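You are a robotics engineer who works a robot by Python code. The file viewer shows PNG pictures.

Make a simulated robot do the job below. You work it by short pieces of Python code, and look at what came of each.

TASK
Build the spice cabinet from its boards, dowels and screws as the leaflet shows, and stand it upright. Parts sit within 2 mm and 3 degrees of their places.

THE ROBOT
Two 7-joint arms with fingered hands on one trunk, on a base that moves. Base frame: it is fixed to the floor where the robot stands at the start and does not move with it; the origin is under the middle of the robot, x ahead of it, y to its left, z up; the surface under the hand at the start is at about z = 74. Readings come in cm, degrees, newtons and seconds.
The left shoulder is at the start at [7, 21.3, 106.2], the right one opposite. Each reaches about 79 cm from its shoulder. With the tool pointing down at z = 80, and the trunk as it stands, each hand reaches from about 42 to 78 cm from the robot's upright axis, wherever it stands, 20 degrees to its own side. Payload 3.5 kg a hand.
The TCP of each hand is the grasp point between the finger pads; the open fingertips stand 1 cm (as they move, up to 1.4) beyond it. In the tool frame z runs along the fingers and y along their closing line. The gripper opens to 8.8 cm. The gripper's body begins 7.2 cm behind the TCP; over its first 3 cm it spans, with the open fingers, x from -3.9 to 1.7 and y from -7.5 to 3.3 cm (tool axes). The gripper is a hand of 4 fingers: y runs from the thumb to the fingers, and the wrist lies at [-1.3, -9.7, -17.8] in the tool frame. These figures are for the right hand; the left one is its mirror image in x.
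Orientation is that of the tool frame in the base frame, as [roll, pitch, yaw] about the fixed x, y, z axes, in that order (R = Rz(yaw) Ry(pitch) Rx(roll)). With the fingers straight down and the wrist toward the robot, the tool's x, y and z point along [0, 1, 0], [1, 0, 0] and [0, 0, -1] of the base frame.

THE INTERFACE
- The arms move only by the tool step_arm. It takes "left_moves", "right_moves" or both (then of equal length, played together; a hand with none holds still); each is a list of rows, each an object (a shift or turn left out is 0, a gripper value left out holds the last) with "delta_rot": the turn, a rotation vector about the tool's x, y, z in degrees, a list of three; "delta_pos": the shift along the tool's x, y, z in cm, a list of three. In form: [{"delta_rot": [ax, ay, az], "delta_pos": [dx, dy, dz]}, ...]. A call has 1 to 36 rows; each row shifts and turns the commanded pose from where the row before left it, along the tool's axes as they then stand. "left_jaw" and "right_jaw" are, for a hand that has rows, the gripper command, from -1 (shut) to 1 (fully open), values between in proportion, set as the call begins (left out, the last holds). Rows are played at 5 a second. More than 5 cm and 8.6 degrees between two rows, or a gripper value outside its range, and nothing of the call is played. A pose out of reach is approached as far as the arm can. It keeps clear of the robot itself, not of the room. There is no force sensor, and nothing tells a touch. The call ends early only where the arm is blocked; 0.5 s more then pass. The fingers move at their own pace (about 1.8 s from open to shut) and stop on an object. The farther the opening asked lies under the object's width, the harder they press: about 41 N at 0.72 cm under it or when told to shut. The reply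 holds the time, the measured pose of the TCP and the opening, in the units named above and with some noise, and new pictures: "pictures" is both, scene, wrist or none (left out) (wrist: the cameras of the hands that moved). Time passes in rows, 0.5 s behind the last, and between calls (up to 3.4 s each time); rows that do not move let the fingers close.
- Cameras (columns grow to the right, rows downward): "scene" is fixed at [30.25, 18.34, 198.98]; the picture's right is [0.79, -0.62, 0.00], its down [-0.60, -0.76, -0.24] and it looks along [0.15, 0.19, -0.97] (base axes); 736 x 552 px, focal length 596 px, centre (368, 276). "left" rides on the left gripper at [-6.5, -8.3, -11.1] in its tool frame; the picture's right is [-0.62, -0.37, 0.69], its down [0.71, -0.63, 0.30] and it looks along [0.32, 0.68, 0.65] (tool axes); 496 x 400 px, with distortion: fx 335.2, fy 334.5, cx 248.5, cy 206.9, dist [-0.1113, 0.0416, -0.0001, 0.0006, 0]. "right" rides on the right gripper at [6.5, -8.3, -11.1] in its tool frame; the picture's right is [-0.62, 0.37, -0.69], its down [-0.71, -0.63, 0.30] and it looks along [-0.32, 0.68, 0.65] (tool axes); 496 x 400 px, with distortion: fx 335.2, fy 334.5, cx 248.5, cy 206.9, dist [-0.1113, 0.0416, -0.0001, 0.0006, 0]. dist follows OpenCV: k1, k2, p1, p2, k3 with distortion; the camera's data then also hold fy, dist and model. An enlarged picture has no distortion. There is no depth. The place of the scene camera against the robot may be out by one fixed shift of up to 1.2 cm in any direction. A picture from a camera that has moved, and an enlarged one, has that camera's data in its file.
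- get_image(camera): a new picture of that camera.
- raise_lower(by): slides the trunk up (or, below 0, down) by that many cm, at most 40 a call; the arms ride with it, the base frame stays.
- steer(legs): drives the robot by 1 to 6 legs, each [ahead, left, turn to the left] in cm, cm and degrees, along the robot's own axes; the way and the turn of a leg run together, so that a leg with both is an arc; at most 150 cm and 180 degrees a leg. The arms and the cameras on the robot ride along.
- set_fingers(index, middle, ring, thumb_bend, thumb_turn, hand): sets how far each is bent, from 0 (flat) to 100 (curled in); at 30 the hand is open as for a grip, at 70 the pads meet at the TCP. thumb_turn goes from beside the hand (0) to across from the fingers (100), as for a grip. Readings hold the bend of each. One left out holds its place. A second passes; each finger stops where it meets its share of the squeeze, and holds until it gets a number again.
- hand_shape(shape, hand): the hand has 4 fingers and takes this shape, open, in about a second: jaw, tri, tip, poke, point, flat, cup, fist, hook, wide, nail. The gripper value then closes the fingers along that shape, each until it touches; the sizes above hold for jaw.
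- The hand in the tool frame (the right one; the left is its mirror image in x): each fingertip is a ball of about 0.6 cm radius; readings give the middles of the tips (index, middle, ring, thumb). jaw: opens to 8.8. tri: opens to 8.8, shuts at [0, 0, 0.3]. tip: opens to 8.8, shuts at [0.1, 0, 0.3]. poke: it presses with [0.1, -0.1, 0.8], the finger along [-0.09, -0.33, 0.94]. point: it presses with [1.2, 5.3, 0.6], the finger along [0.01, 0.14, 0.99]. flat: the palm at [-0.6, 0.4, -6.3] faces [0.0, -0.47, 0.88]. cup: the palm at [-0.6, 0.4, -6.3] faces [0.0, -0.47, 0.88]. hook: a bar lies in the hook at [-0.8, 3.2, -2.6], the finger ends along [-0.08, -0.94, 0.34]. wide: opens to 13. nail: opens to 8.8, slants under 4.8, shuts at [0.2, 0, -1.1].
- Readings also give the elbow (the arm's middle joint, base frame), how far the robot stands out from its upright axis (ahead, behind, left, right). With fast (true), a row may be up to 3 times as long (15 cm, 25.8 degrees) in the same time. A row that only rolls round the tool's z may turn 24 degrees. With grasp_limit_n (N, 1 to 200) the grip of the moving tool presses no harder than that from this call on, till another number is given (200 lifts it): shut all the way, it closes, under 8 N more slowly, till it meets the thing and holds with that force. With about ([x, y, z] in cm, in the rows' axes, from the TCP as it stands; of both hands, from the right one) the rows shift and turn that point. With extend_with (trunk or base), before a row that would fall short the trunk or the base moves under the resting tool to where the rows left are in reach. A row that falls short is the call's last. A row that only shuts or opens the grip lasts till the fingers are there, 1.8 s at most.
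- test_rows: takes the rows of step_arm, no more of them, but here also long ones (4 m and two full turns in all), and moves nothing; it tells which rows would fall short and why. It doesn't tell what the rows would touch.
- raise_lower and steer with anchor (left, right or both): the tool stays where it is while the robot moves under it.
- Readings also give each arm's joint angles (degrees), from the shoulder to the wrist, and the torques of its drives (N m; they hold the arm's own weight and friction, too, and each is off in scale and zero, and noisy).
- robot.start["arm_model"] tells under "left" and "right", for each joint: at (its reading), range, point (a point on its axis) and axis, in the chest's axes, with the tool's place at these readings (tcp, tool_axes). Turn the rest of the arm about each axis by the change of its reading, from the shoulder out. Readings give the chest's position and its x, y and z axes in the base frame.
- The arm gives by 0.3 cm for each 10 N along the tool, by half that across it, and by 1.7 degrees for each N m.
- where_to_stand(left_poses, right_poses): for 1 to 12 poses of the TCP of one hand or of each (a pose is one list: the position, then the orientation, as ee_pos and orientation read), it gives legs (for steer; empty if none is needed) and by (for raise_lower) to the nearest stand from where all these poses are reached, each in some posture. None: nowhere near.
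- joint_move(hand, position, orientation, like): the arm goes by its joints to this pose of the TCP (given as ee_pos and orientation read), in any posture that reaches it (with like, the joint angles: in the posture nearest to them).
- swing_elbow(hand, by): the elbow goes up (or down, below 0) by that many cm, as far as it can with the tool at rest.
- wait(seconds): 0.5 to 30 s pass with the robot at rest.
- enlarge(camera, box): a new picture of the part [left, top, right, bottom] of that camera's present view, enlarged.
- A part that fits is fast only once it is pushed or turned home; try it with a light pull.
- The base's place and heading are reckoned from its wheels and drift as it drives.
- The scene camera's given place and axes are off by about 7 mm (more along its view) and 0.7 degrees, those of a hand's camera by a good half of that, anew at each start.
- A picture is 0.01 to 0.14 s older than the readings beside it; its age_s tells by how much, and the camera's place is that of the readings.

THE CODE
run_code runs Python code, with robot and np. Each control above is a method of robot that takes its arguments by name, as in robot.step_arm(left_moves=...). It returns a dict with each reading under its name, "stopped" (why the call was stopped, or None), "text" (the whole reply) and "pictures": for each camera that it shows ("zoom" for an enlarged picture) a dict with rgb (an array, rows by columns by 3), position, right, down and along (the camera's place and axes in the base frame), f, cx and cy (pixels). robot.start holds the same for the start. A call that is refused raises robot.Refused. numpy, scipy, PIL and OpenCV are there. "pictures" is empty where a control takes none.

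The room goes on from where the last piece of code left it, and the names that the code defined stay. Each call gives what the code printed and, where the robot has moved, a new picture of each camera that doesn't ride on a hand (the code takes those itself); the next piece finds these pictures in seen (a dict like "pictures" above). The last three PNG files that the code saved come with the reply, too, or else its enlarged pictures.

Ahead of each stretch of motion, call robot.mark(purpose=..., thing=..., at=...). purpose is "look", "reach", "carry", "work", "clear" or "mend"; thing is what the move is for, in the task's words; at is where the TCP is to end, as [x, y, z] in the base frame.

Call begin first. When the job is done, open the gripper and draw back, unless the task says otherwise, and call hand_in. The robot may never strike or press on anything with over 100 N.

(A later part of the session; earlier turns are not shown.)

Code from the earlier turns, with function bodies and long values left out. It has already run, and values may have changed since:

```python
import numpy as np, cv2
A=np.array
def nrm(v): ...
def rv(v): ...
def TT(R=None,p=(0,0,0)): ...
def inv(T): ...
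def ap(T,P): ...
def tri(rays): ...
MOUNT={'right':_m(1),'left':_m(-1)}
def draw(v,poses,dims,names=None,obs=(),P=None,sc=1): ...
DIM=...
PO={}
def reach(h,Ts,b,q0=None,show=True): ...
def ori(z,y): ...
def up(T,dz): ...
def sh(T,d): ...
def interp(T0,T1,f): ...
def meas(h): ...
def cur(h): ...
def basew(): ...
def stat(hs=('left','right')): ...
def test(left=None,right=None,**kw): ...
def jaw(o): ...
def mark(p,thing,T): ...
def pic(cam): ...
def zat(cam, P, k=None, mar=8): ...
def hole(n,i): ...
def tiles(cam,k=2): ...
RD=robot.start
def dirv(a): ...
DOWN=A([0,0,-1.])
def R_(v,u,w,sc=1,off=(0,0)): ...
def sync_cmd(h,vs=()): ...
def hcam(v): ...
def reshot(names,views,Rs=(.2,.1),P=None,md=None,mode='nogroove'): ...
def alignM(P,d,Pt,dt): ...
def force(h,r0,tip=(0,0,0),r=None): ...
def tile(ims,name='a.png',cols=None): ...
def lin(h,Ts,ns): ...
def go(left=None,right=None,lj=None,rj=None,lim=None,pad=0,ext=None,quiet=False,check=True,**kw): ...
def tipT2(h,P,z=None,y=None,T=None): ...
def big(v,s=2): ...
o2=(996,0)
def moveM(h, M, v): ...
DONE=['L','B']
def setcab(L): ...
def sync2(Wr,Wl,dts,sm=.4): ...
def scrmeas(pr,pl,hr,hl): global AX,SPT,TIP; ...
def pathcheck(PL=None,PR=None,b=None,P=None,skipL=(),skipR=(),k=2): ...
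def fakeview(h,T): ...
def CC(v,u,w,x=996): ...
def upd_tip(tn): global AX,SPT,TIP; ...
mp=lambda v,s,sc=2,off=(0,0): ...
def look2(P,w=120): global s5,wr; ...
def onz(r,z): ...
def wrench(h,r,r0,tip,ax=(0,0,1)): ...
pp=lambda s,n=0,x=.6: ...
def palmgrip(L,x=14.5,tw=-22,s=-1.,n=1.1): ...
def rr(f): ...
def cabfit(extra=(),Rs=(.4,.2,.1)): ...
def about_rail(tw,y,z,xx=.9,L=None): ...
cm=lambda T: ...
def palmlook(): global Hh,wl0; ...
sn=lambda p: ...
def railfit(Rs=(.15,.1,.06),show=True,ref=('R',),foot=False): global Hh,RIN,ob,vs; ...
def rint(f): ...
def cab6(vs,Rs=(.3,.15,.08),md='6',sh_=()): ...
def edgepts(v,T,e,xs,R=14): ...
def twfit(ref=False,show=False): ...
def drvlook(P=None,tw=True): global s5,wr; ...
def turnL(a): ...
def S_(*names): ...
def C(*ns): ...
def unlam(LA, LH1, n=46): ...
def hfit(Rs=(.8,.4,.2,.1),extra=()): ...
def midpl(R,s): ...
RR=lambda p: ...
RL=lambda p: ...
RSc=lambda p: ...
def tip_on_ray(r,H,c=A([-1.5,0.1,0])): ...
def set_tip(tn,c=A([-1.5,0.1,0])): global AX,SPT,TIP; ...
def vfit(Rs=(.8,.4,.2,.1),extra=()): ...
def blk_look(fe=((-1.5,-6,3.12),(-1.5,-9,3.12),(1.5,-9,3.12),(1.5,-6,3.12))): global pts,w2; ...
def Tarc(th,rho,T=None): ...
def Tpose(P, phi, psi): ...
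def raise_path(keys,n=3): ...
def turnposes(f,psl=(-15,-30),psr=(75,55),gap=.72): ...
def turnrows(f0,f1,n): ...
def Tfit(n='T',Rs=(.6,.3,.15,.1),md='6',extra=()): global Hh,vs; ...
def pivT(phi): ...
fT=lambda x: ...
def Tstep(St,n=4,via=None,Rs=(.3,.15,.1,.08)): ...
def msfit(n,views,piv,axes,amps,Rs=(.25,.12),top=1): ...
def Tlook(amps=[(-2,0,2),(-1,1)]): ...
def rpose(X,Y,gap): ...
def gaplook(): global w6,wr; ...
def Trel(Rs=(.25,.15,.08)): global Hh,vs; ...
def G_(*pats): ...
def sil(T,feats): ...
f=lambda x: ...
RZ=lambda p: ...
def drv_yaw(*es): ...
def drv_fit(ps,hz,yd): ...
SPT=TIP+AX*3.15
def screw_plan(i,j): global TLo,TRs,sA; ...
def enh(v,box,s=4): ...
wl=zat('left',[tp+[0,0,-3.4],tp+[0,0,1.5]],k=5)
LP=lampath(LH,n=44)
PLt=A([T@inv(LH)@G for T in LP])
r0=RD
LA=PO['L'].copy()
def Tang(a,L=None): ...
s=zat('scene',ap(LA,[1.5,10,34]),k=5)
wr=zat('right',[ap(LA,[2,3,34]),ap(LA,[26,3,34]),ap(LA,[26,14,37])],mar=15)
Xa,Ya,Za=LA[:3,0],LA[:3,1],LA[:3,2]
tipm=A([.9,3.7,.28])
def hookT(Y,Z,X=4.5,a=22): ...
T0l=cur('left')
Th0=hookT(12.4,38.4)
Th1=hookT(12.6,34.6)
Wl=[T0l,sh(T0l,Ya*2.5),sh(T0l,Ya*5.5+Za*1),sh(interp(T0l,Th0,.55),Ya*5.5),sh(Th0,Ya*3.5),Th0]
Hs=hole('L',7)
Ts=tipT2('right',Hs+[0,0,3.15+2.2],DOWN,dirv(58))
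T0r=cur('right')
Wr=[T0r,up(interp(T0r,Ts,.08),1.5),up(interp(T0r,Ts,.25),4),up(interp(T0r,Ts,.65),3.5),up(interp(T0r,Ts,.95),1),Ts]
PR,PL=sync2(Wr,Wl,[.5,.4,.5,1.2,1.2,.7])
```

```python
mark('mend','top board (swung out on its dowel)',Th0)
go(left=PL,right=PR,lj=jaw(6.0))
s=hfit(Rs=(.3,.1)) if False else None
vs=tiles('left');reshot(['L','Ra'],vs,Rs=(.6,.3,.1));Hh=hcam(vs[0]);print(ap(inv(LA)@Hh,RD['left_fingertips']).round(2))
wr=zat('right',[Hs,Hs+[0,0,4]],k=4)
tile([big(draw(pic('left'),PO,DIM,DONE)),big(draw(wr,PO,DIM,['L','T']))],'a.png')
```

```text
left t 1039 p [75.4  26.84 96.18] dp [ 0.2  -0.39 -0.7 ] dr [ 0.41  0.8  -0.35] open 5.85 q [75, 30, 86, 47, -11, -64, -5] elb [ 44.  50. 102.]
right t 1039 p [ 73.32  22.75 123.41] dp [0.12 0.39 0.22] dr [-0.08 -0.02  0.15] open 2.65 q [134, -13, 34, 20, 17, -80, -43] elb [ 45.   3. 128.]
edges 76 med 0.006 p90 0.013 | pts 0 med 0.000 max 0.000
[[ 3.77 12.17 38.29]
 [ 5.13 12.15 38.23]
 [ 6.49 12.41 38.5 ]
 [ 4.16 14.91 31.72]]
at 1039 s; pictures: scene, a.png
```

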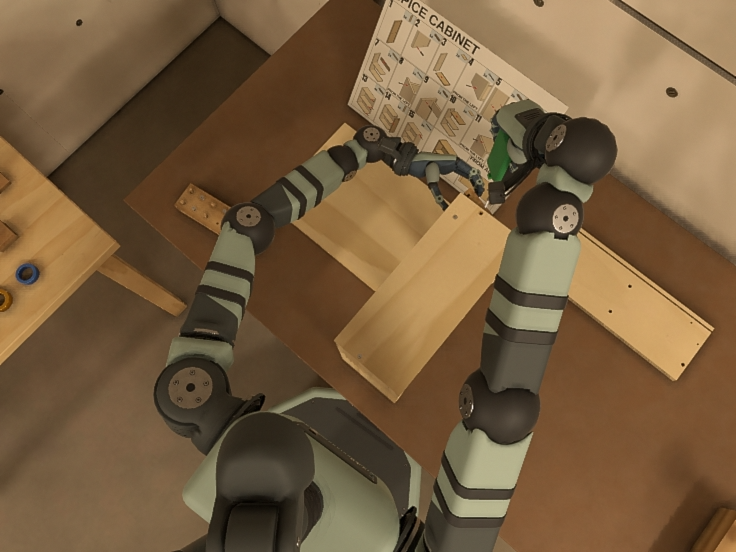

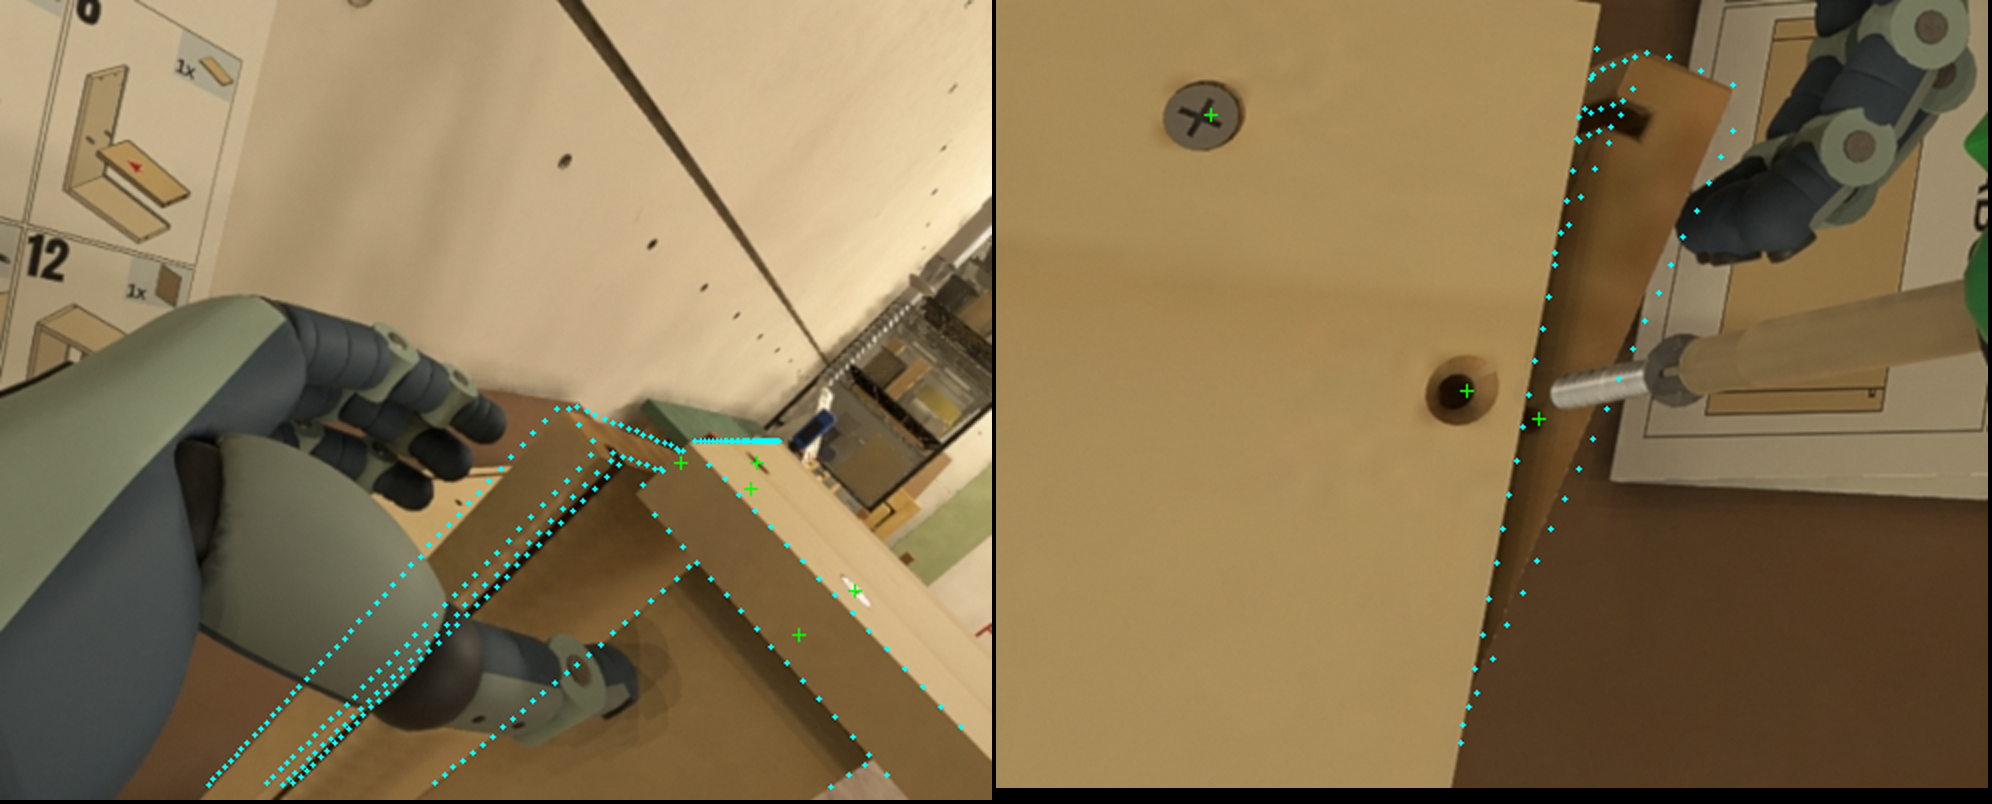

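```python
T0=cur('left');mark('mend','top board (turn it back flush)',sh(T0,-Za*3.6));rL0=RD
go(left=lin('left',[sh(T0,-Za*1.2+Ya*.1),sh(T0,-Za*3.35+Ya*.3)],[2,7]),pad=1,quiet=True);print(force('left',rL0))
PO['T']=Tang(0)
def seam():
    global wl,wr
    wl=zat('left',ap(PO['L'],[1.5,13.5,33.5]),k=4);wr=zat('right',[Hs,Hs+[0,0,3]],k=4)
    tile([big(wl),big(draw(wr,PO,DIM,['L']))],'a.png')
seam()
```

```text
[-1.9  0.6  0.6]
at 1041 s; pictures: scene, a.png
```

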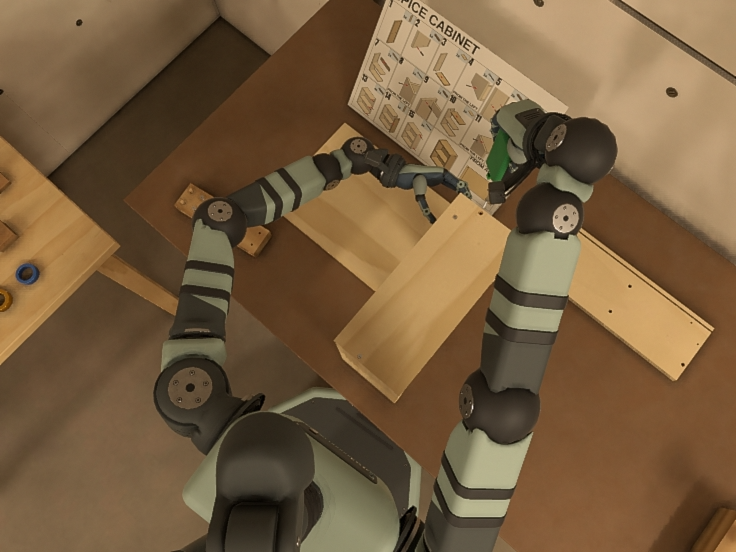

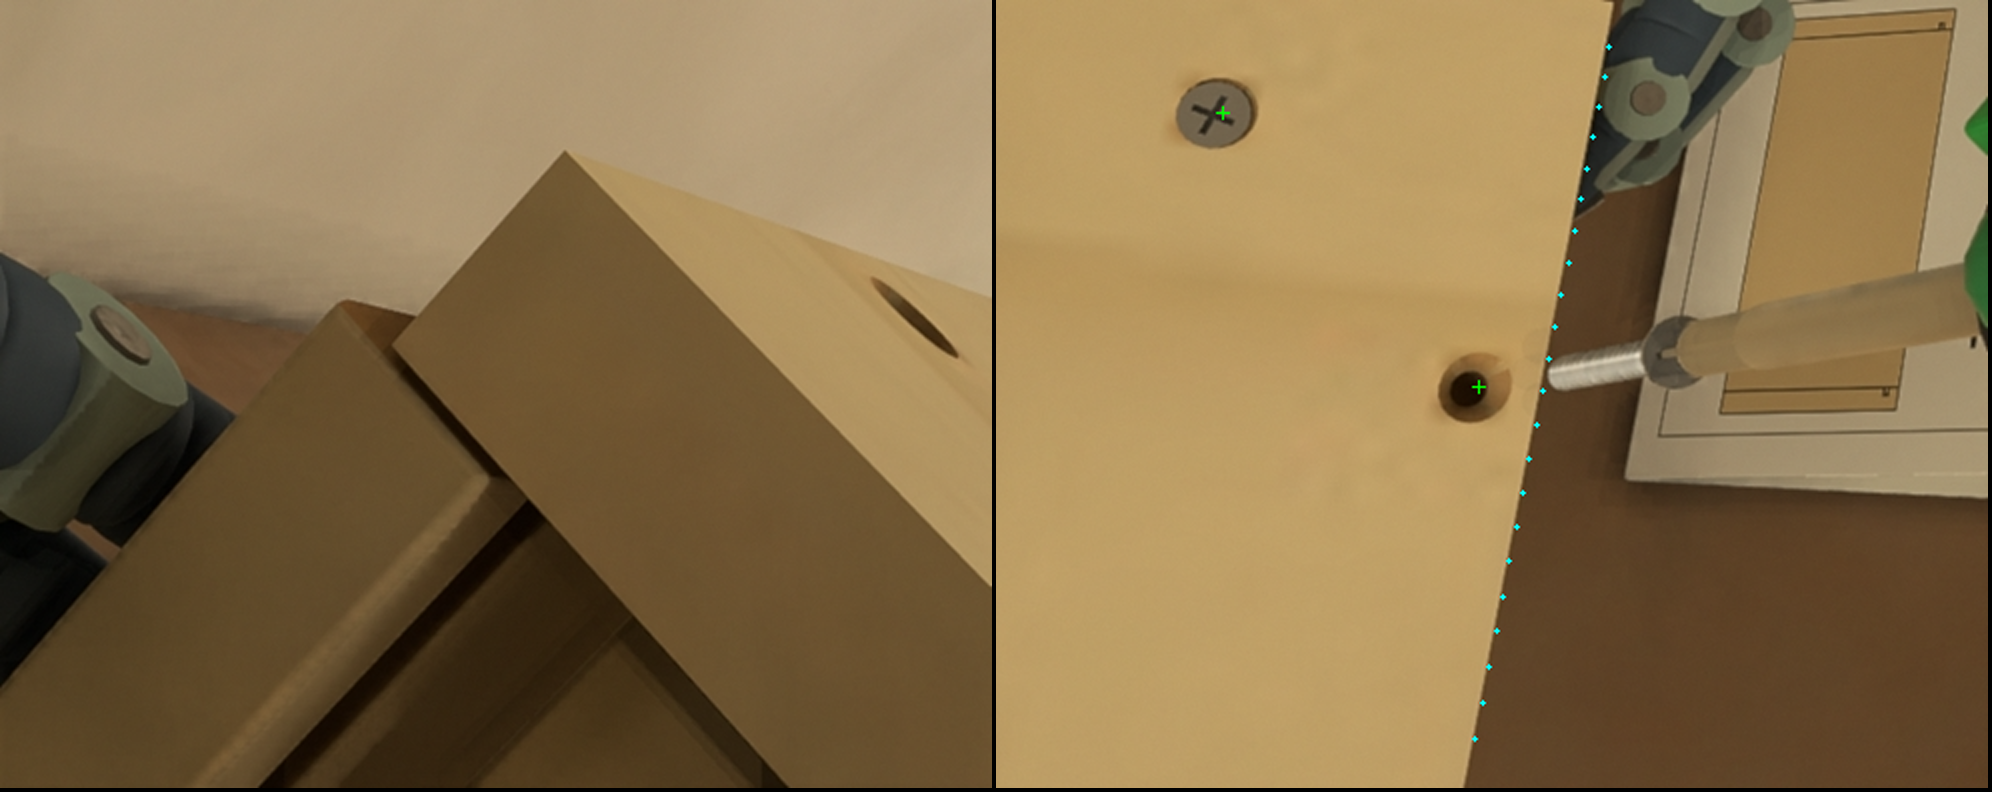

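```python
go(left=lin('left',[sh(cur('left'),-Za*.41)],[3]),pad=1,quiet=True);print(force('left',rL0))
seam()
wr=zat('right',[Hs,Hs+[0,0,5]],k=6);wl2=zat('left',[Hs,Hs+[0,0,6]],k=3)
tile([big(wr),big(wl2)],'b.png')
```

```text
[-1.9  0.   0.9]
at 1043 s; pictures: scene, a.png, b.png
```

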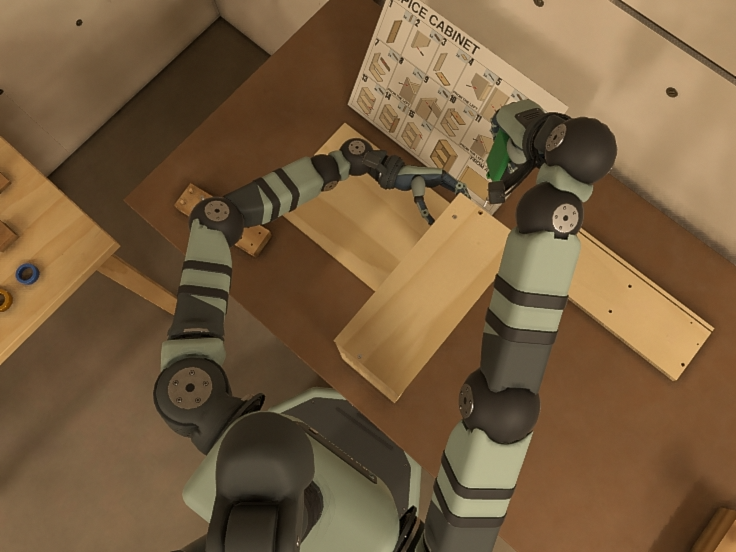

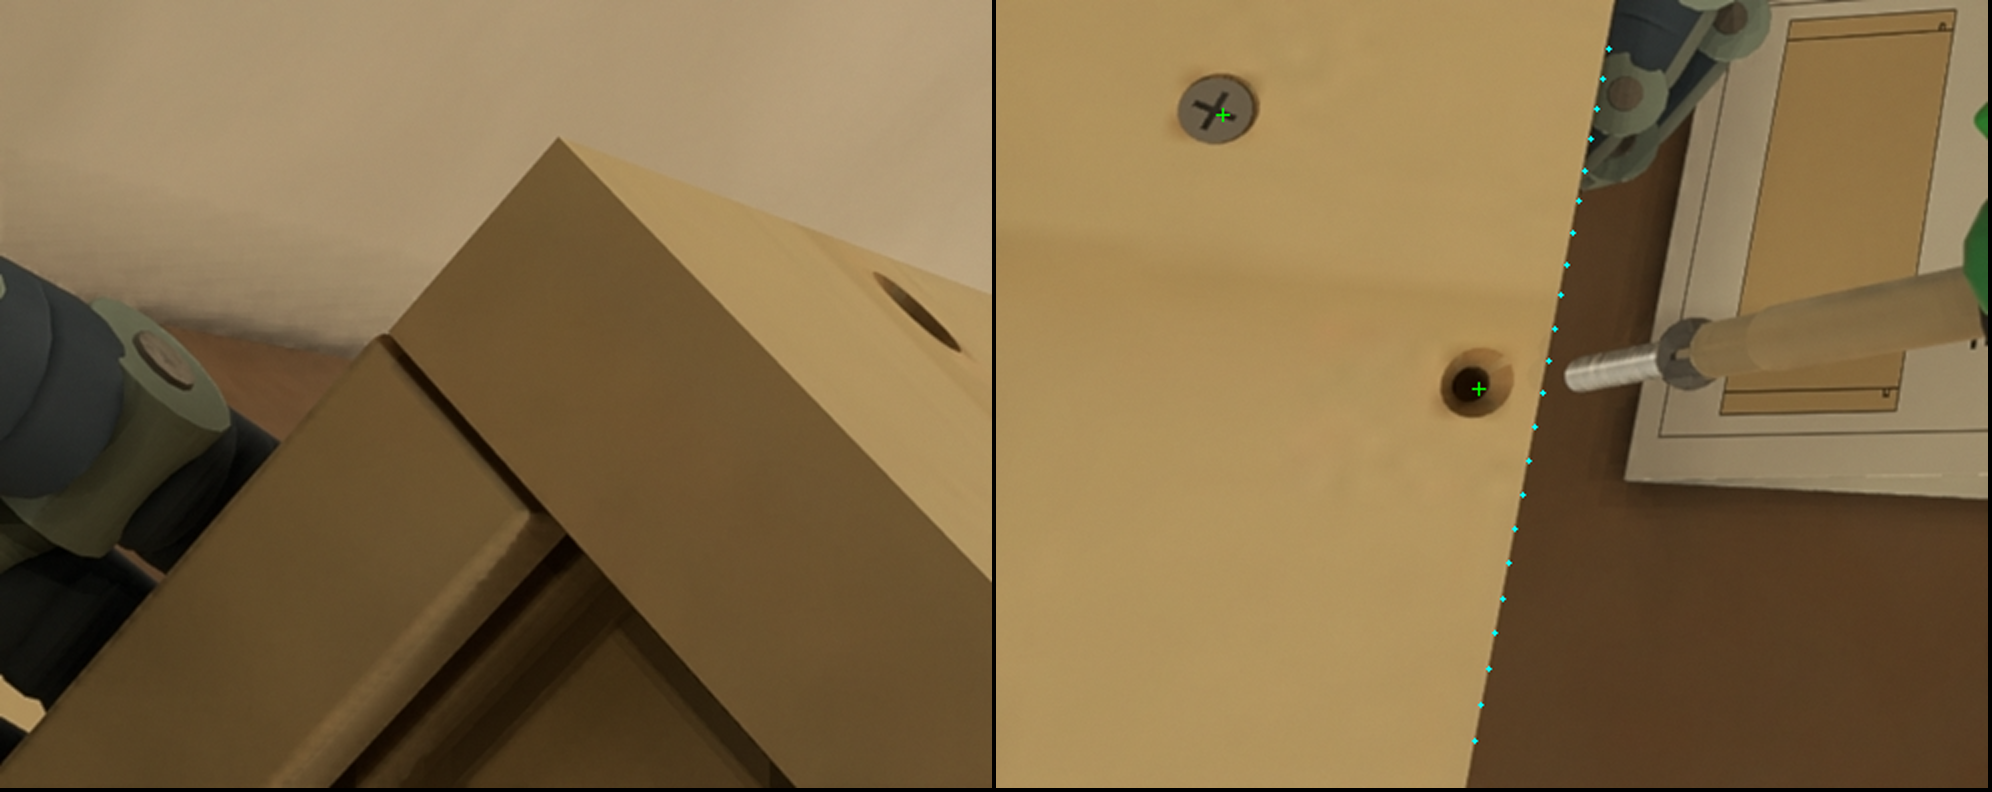

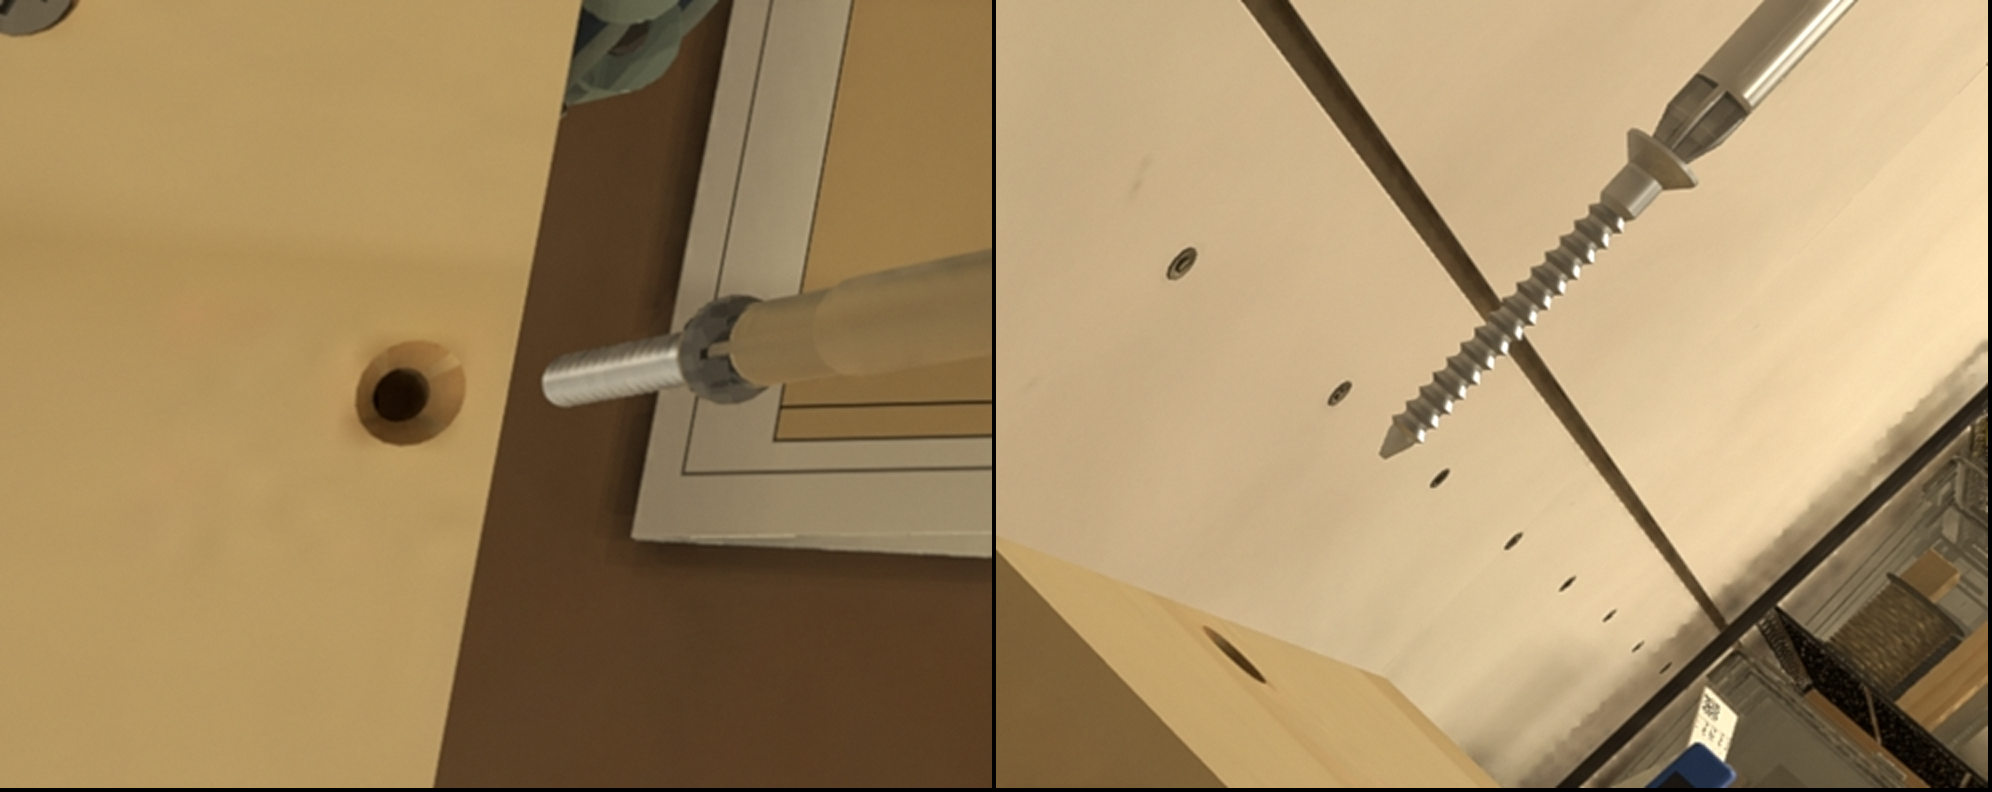

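```python
wl=wl2
Sp,Hd=scrmeas((551,383),(1384,456),(731,349),(1663,158))
Hh,e=tri([R_(wr,411,392,2),R_(wl,1235,654,2,o2)]);print(Hh.round(2),e,(Hh-Sp).round(2));print('dir',nrm(Sp-Hd))
print(RD['right_fingertips'])
```

```text
SPT [ 0.08 -0.04 20.49] len 3.48 ax [0.038 0.004 0.999] dir [-0.007  0.001 -1.   ] [0.012 0.012 0.015 0.015]
[ 73.39  22.24 100.48] [0.015268470771053262, 0.015268470771039858] [-0.31  0.07 -2.32]
dir [-6.57943526e-03  5.80416214e-04 -9.99978187e-01]
[[0.32, 2.31, 0.34], [-1.1, 2.25, 0.28], [-2.46, 2.2, 0.04], [0.02, -2.49, 0.25]]
at 1043 s; pictures: none, as the robot has not moved
```

```python
AX=hcam(wr)[:3,:3].T@nrm(Sp-Hd);TIP=SPT-AX*3.15
T1=moveM('right',alignM(Sp,nrm(Sp-Hd),Hh+[0,0,.25],DOWN),wr);mark('carry','screw for the top',up(T1,-1.75))
go(right=lin('right',[up(T1,.9),T1],[3,3]),pad=1,quiet=True)
wr=zat('right',[Hs,Hs+[0,0,3]],k=6);wl=zat('left',[Hs,Hs+[0,0,3.5]],k=4)
tile([big(wr),big(wl)],'a.png')
```

```text
at 1045 s; pictures: scene, a.png
```

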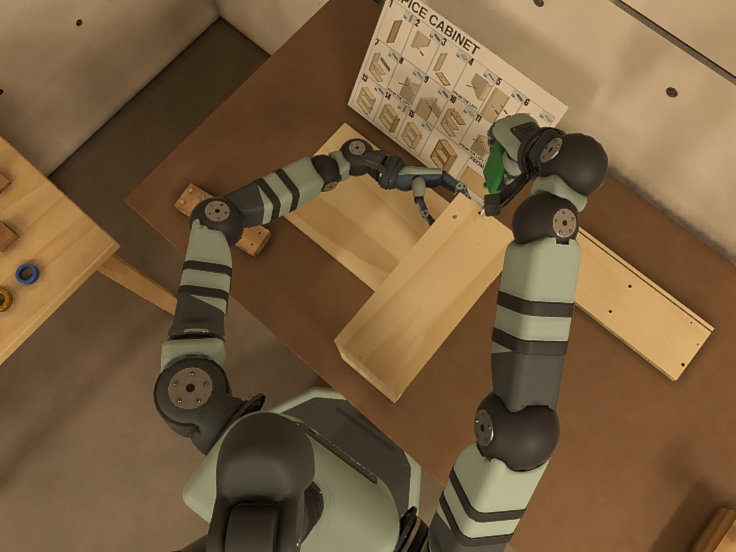

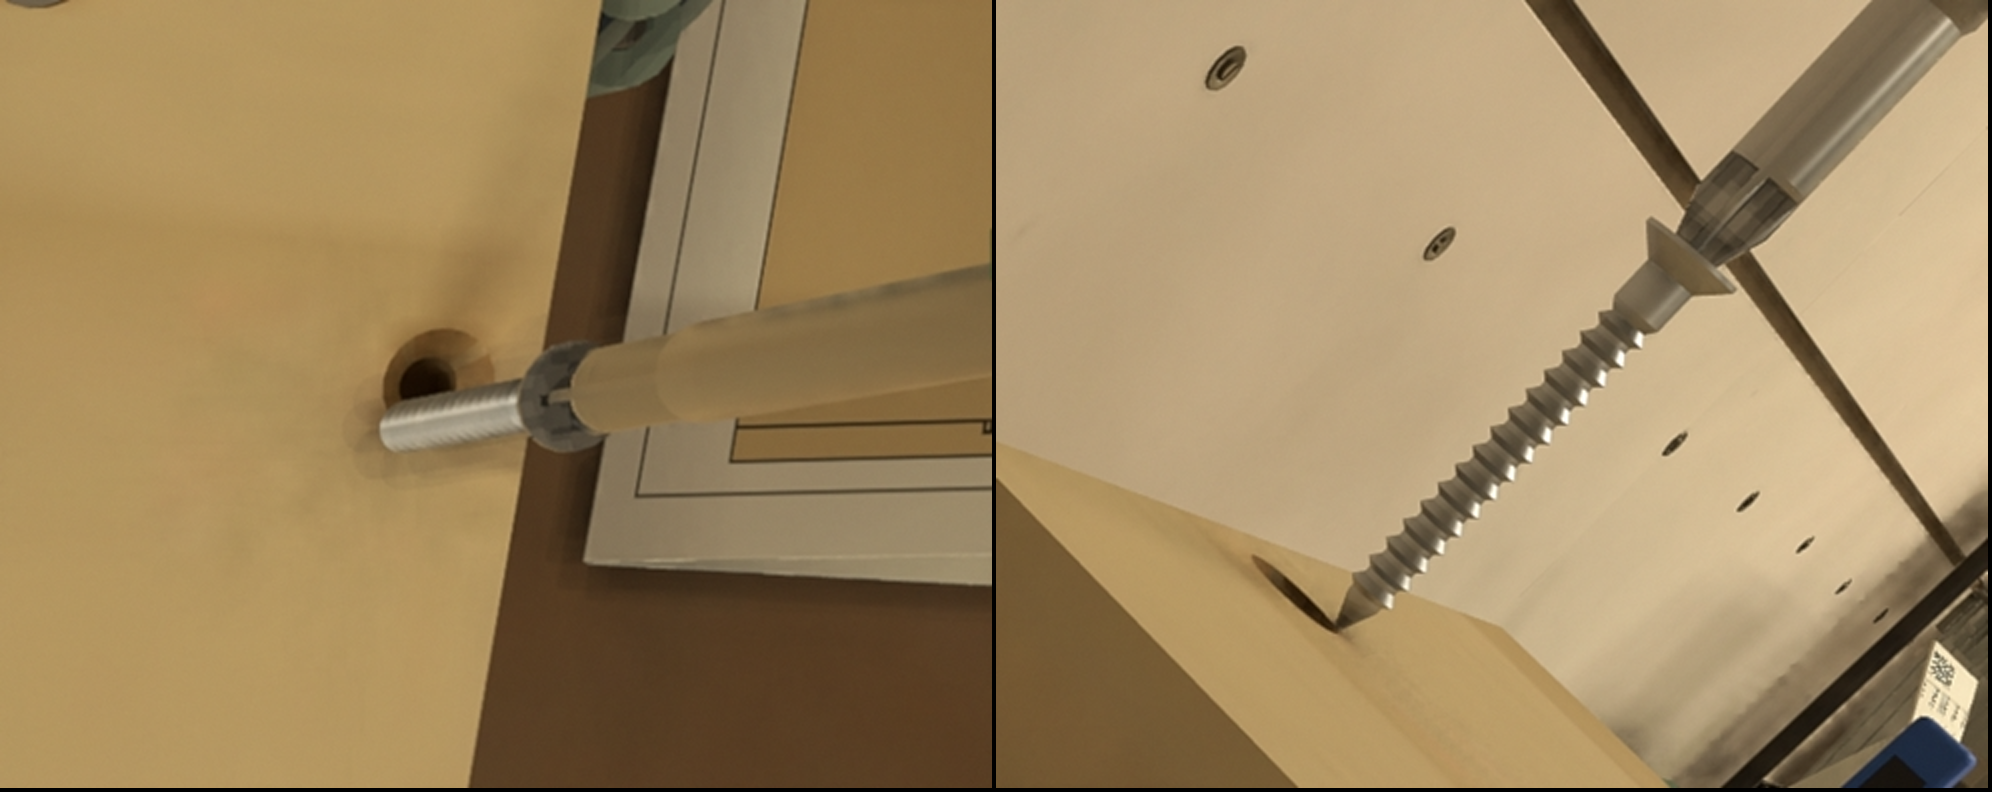

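```python
Sp,Hd=scrmeas((389,431),(1339,627),(574,396),(1692,255))
Hh,e=tri([R_(wr,438,382,2),R_(wl,1297,593,2,o2)]);dd=Hh-Sp;print(dd.round(2));stat('right')
T0=cur('right');T1=sh(T0,[dd[0]*.85,dd[1]*.85,dd[2]+.25])
go(right=lin('right',[sh(T0,[dd[0]*.1,dd[1]*.1,.3]),T1],[1,3]),pad=1)
wr=zat('right',[Hs,Hs+[0,0,3]],k=6);wl=zat('left',[Hs,Hs+[0,0,3.5]],k=4)
tile([big(wr),big(wl)],'a.png')
```

```text
SPT [ 0.13 -0.03 20.61] len 3.53 ax [0.041 0.001 0.999] dir [-0.009 -0.001 -1.   ] [0.025 0.025 0.025 0.025]
[0.29 0.4  0.02]
right t 1045 p [ 72.77  22.4  121.07] dp [-0.   -0.04 -0.05] dr [-0.04  0.36  0.15] open 2.65 q [139, -8, 41, 37, 26, -68, -50] elb [ 44.   0. 130.]
right t 1046 p [ 72.92  22.66 121.48] dp [-0.1  -0.12  0.09] dr [-0.04  0.36  0.15] open 2.63 q [138, -9, 40, 34, 24, -70, -49] elb [ 44.   1. 130.]
at 1046 s; pictures: scene, a.png
```

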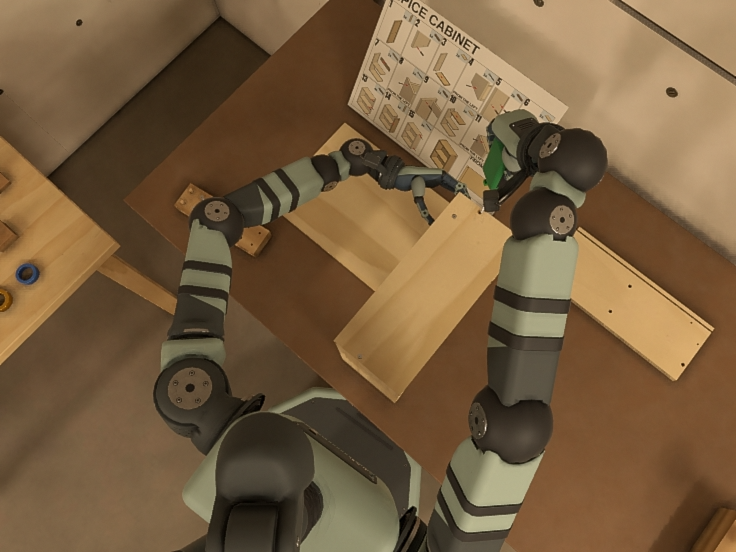

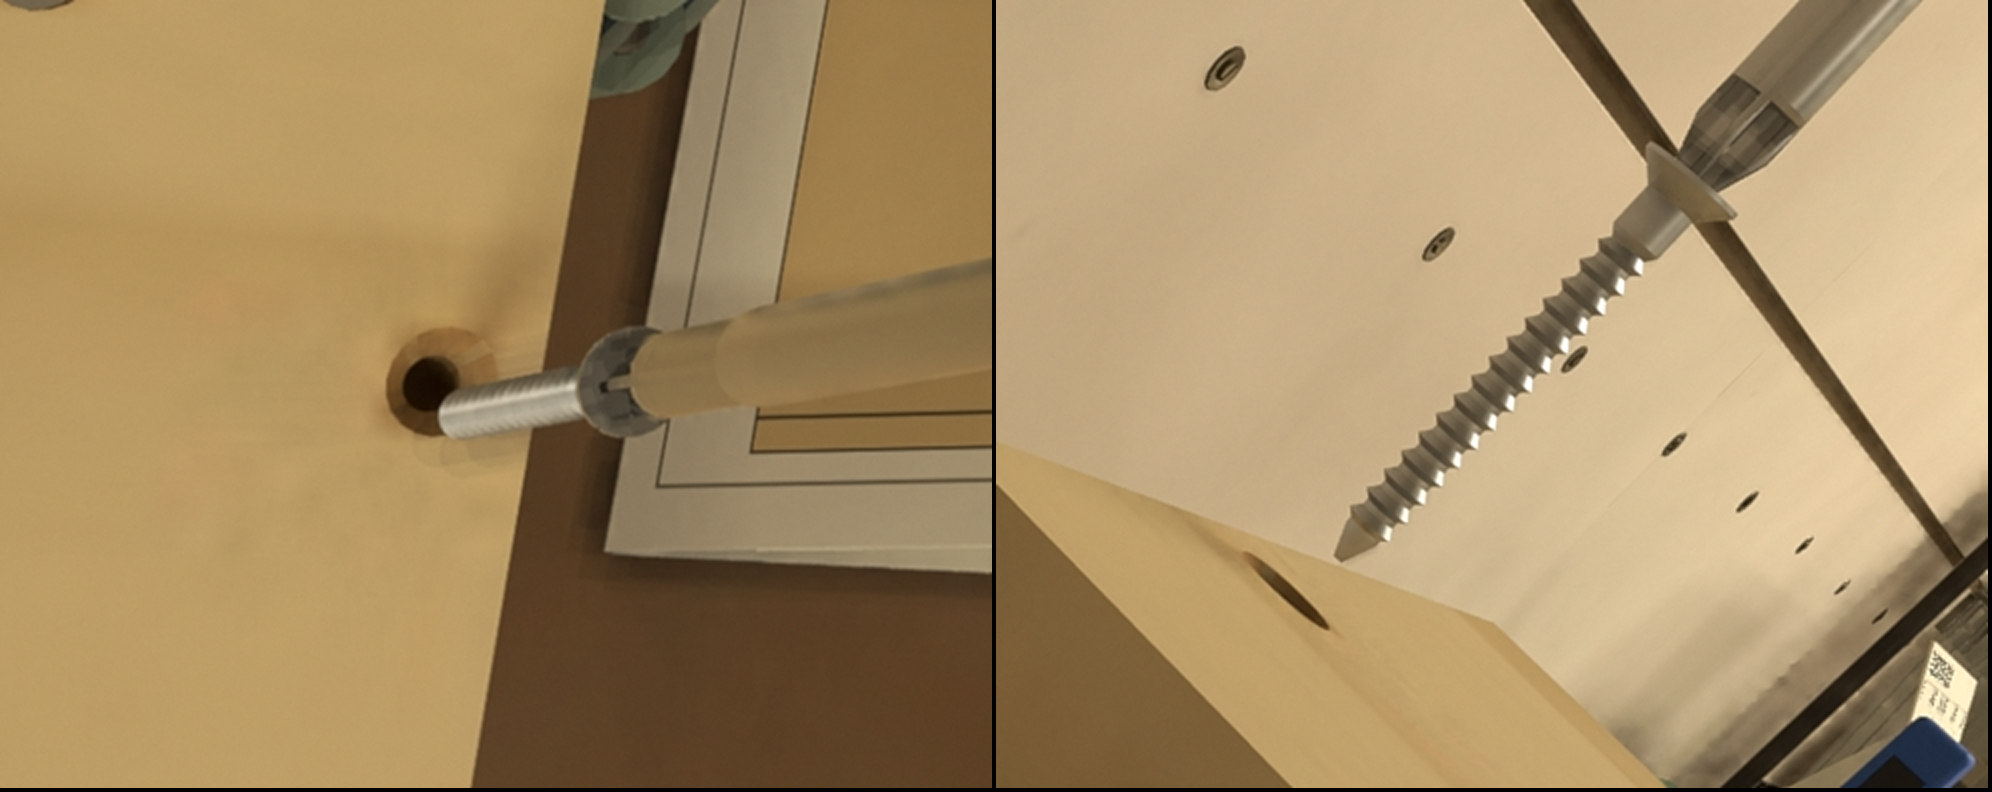

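```python
Sp,Hd=scrmeas((448,418),(1339,556),(631,382),(1692,181))
Hh,e=tri([R_(wr,441,381,2),R_(wl,1287,590,2,o2)]);dd=Hh-Sp;print(dd.round(2))
T0=cur('right');T1=sh(T0,[dd[0],dd[1],dd[2]+.15]);rR0=RD
go(right=lin('right',[sh(T0,[dd[0],dd[1],-.05]),T1,up(T1,-.25)],[2,2,1]),pad=1)
wr=zat('right',[Hs,Hs+[0,0,3]],k=6);wl=zat('left',[Hs,Hs+[0,0,3.5]],k=4)
tile([big(wr),big(wl)],'a.png')
```

```text
SPT [ 0.   -0.18 20.48] len 3.49 ax [ 0.035 -0.001  0.999] dir [-0.007 -0.007 -1.   ] [0.014 0.014 0.02  0.02 ]
[ 0.02  0.31 -0.4 ]
right t 1048 p [ 73.07  23.   120.95] dp [ 0.04 -0.09  0.06] dr [-0.04  0.36  0.15] open 2.63 q [138, -9, 40, 35, 25, -69, -49] elb [ 44.   1. 129.]
at 1048 s; pictures: scene, a.png
```

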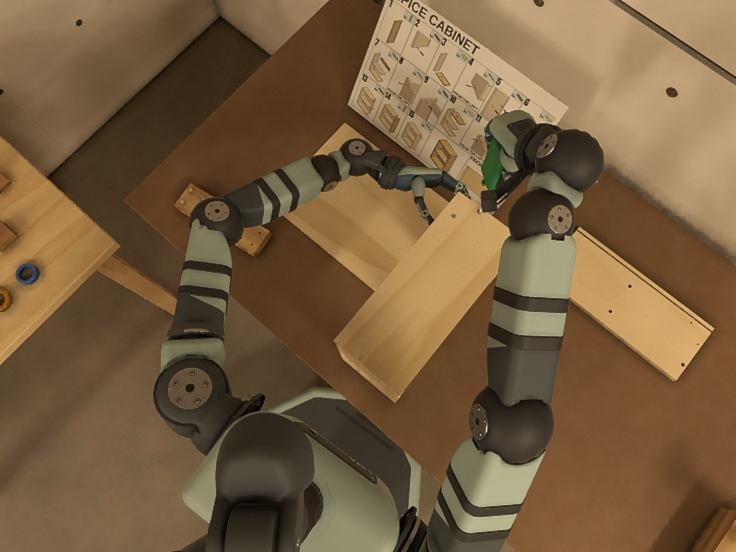

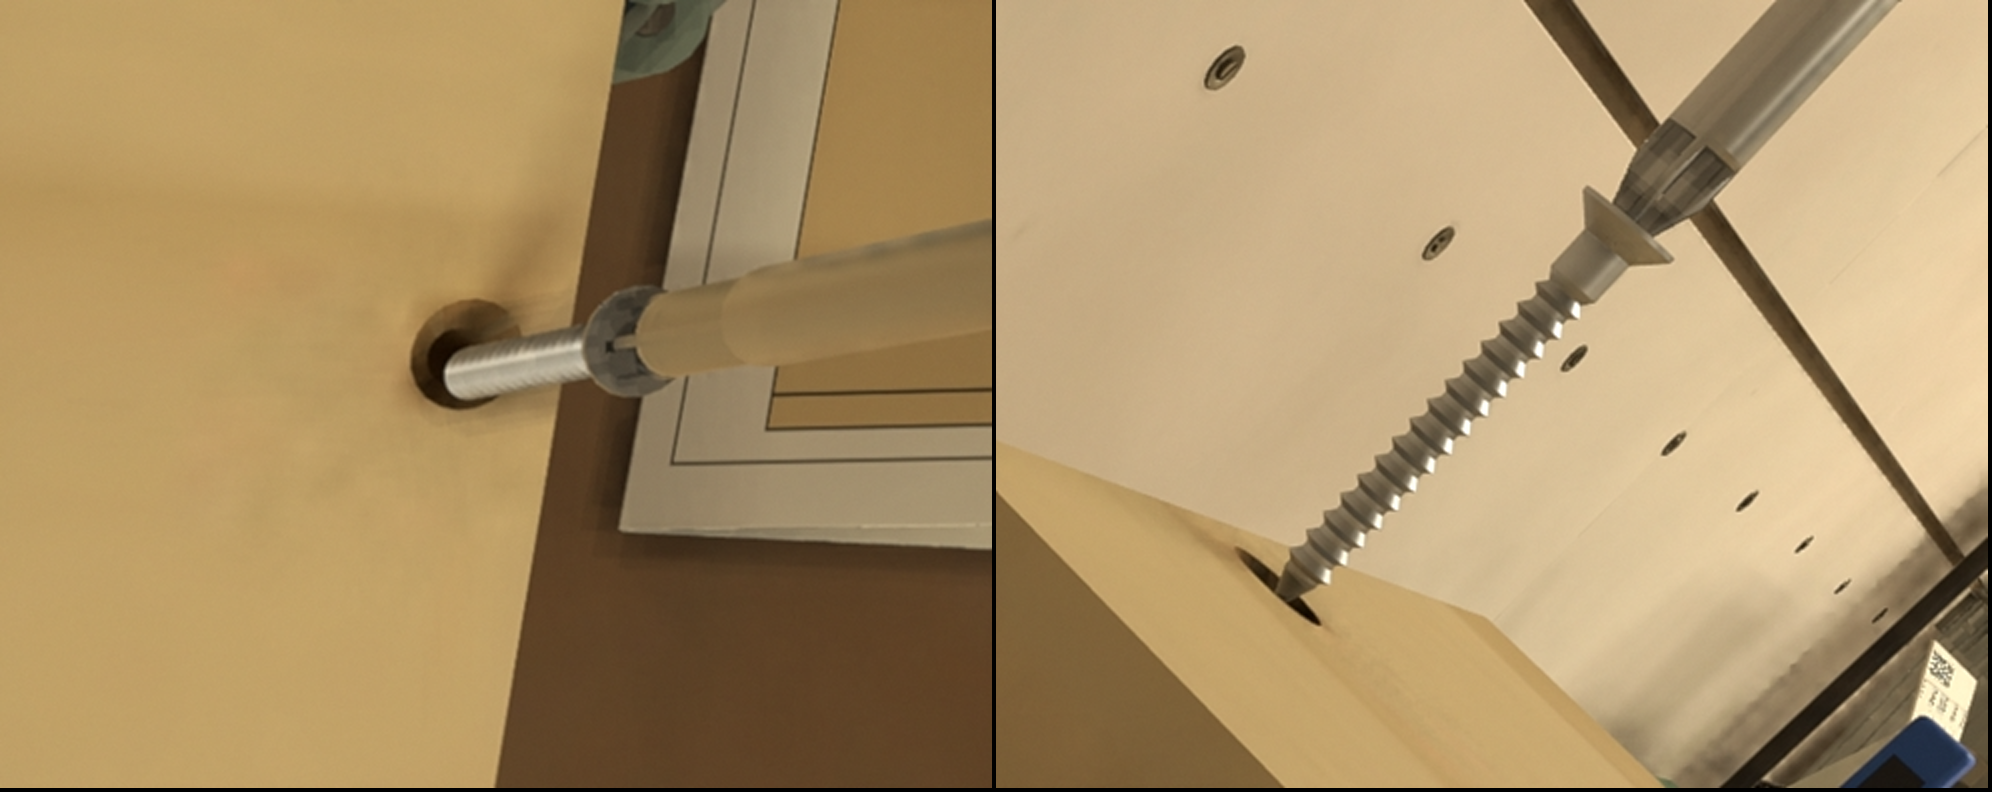

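```python
Hd,e=tri([R_(wr,636,341,2),R_(wl,1629,225,2,o2)]);Hh,e=tri([R_(wr,466,354,2),R_(wl,1281,586,2,o2)]);dd=Hh-Hd;print(dd.round(2))
T0=cur('right');Tm0=meas('right').copy();Tc0=T0.copy();rR0=RD
mark('work','screw into the top',up(T0,-3.5))
go(right=lin('right',[sh(T0,[dd[0],dd[1],-.1]),sh(T0,[dd[0],dd[1],-1.9])],[2,7]),pad=1,quiet=True)
def dl2(P=None):
    global wr,wl
    P=Hs if P is None else P
    print('t',RD['time_s'],'F right',wrench('right',RD,rR0,TIP)[:2],'down %.2f cmd %.2f'%(Tm0[2,3]-meas('right')[2,3],Tc0[2,3]-cur('right')[2,3]),A(RD['right_fingertips'])[:,:2].tolist())
    wr=zat('right',[P,P+[0,0,2]],k=6);wl=zat('left',[P+[0,0,2.2],ap(PO['L'],[2,14,34])],k=3)
    tile([big(wr),big(wl)],'a.png')
dl2()
```

```text
[-0.01  0.14 -3.38]
t 1050.1 F right (array([-0.5, -0.2, -5.2]), np.float64(-0.12)) down 1.65 cmd 1.90 [[0.32, 2.31], [-1.05, 2.19], [-2.5, 2.22], [-0.18, -2.51]]
at 1050 s; pictures: scene, a.png
```

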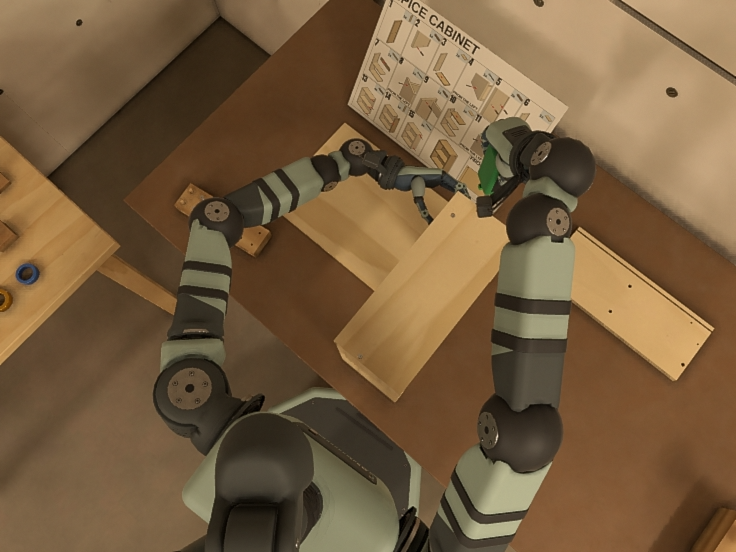

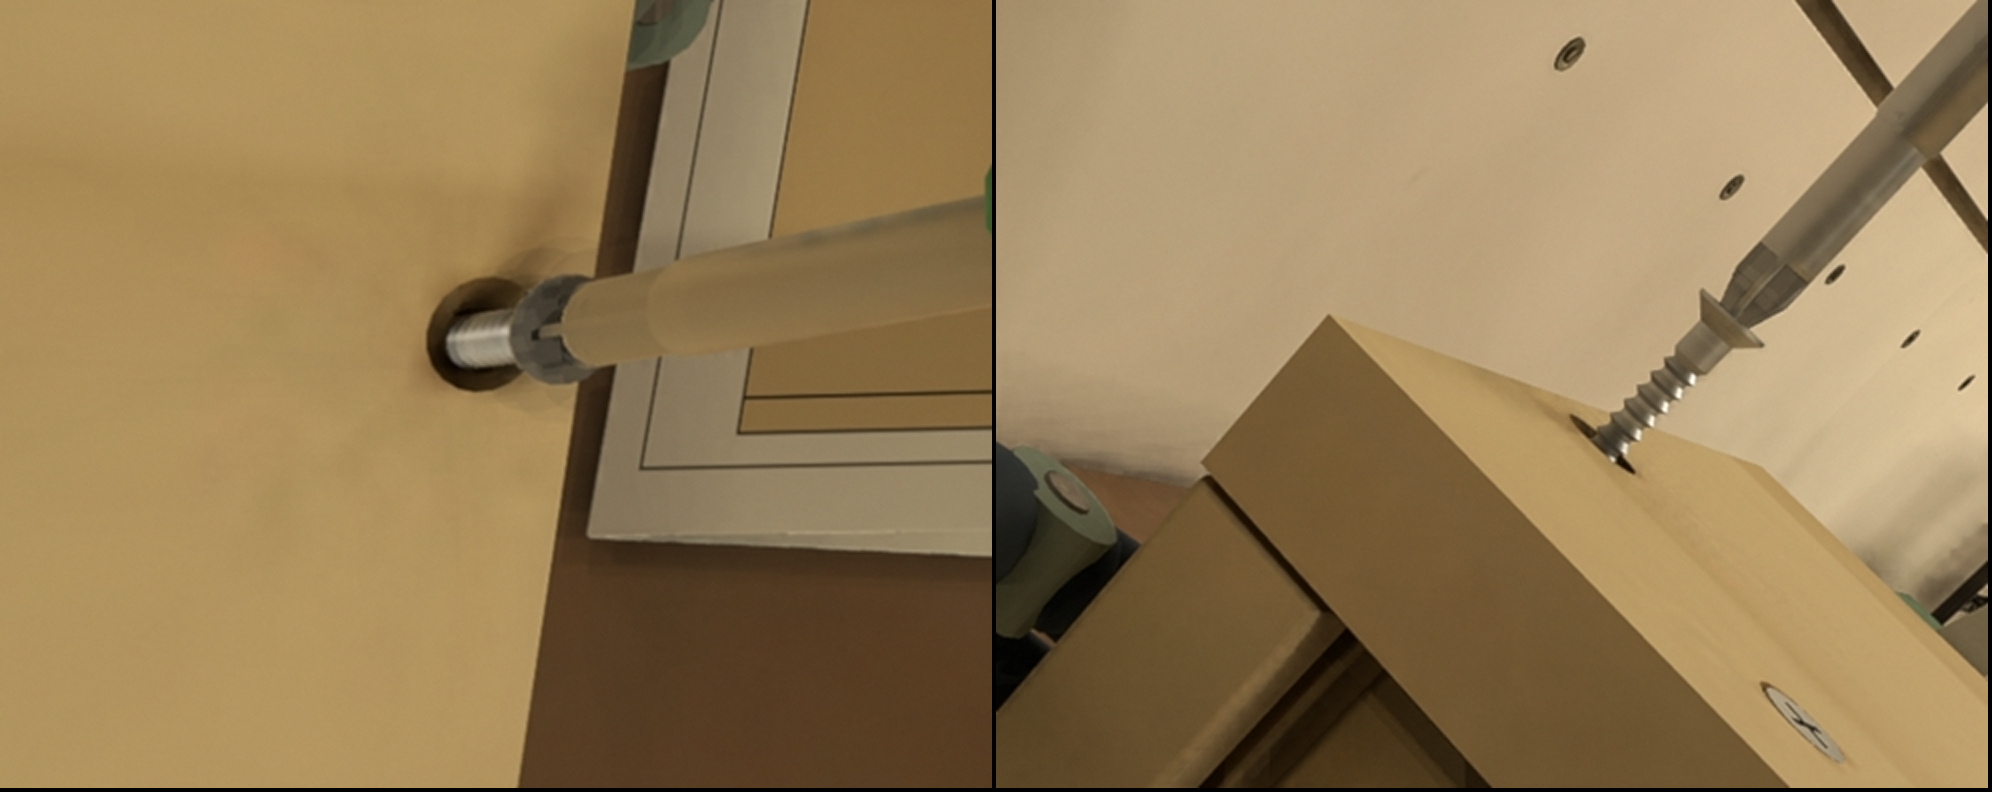

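```python
T0=cur('right')
go(right=lin('right',[sh(T0,[0,.03,-.9]),sh(T0,[0,.05,-1.7])],[5,10]),pad=1,quiet=True)
dl2()
```

```text
t 1053.5 F right (array([ -0. ,  -0.5, -22.6]), np.float64(0.17)) down 2.67 cmd 3.60 [[0.39, 2.32], [-1.01, 2.23], [-2.36, 2.39], [-0.18, -2.51]]
at 1054 s; pictures: scene, a.png
```

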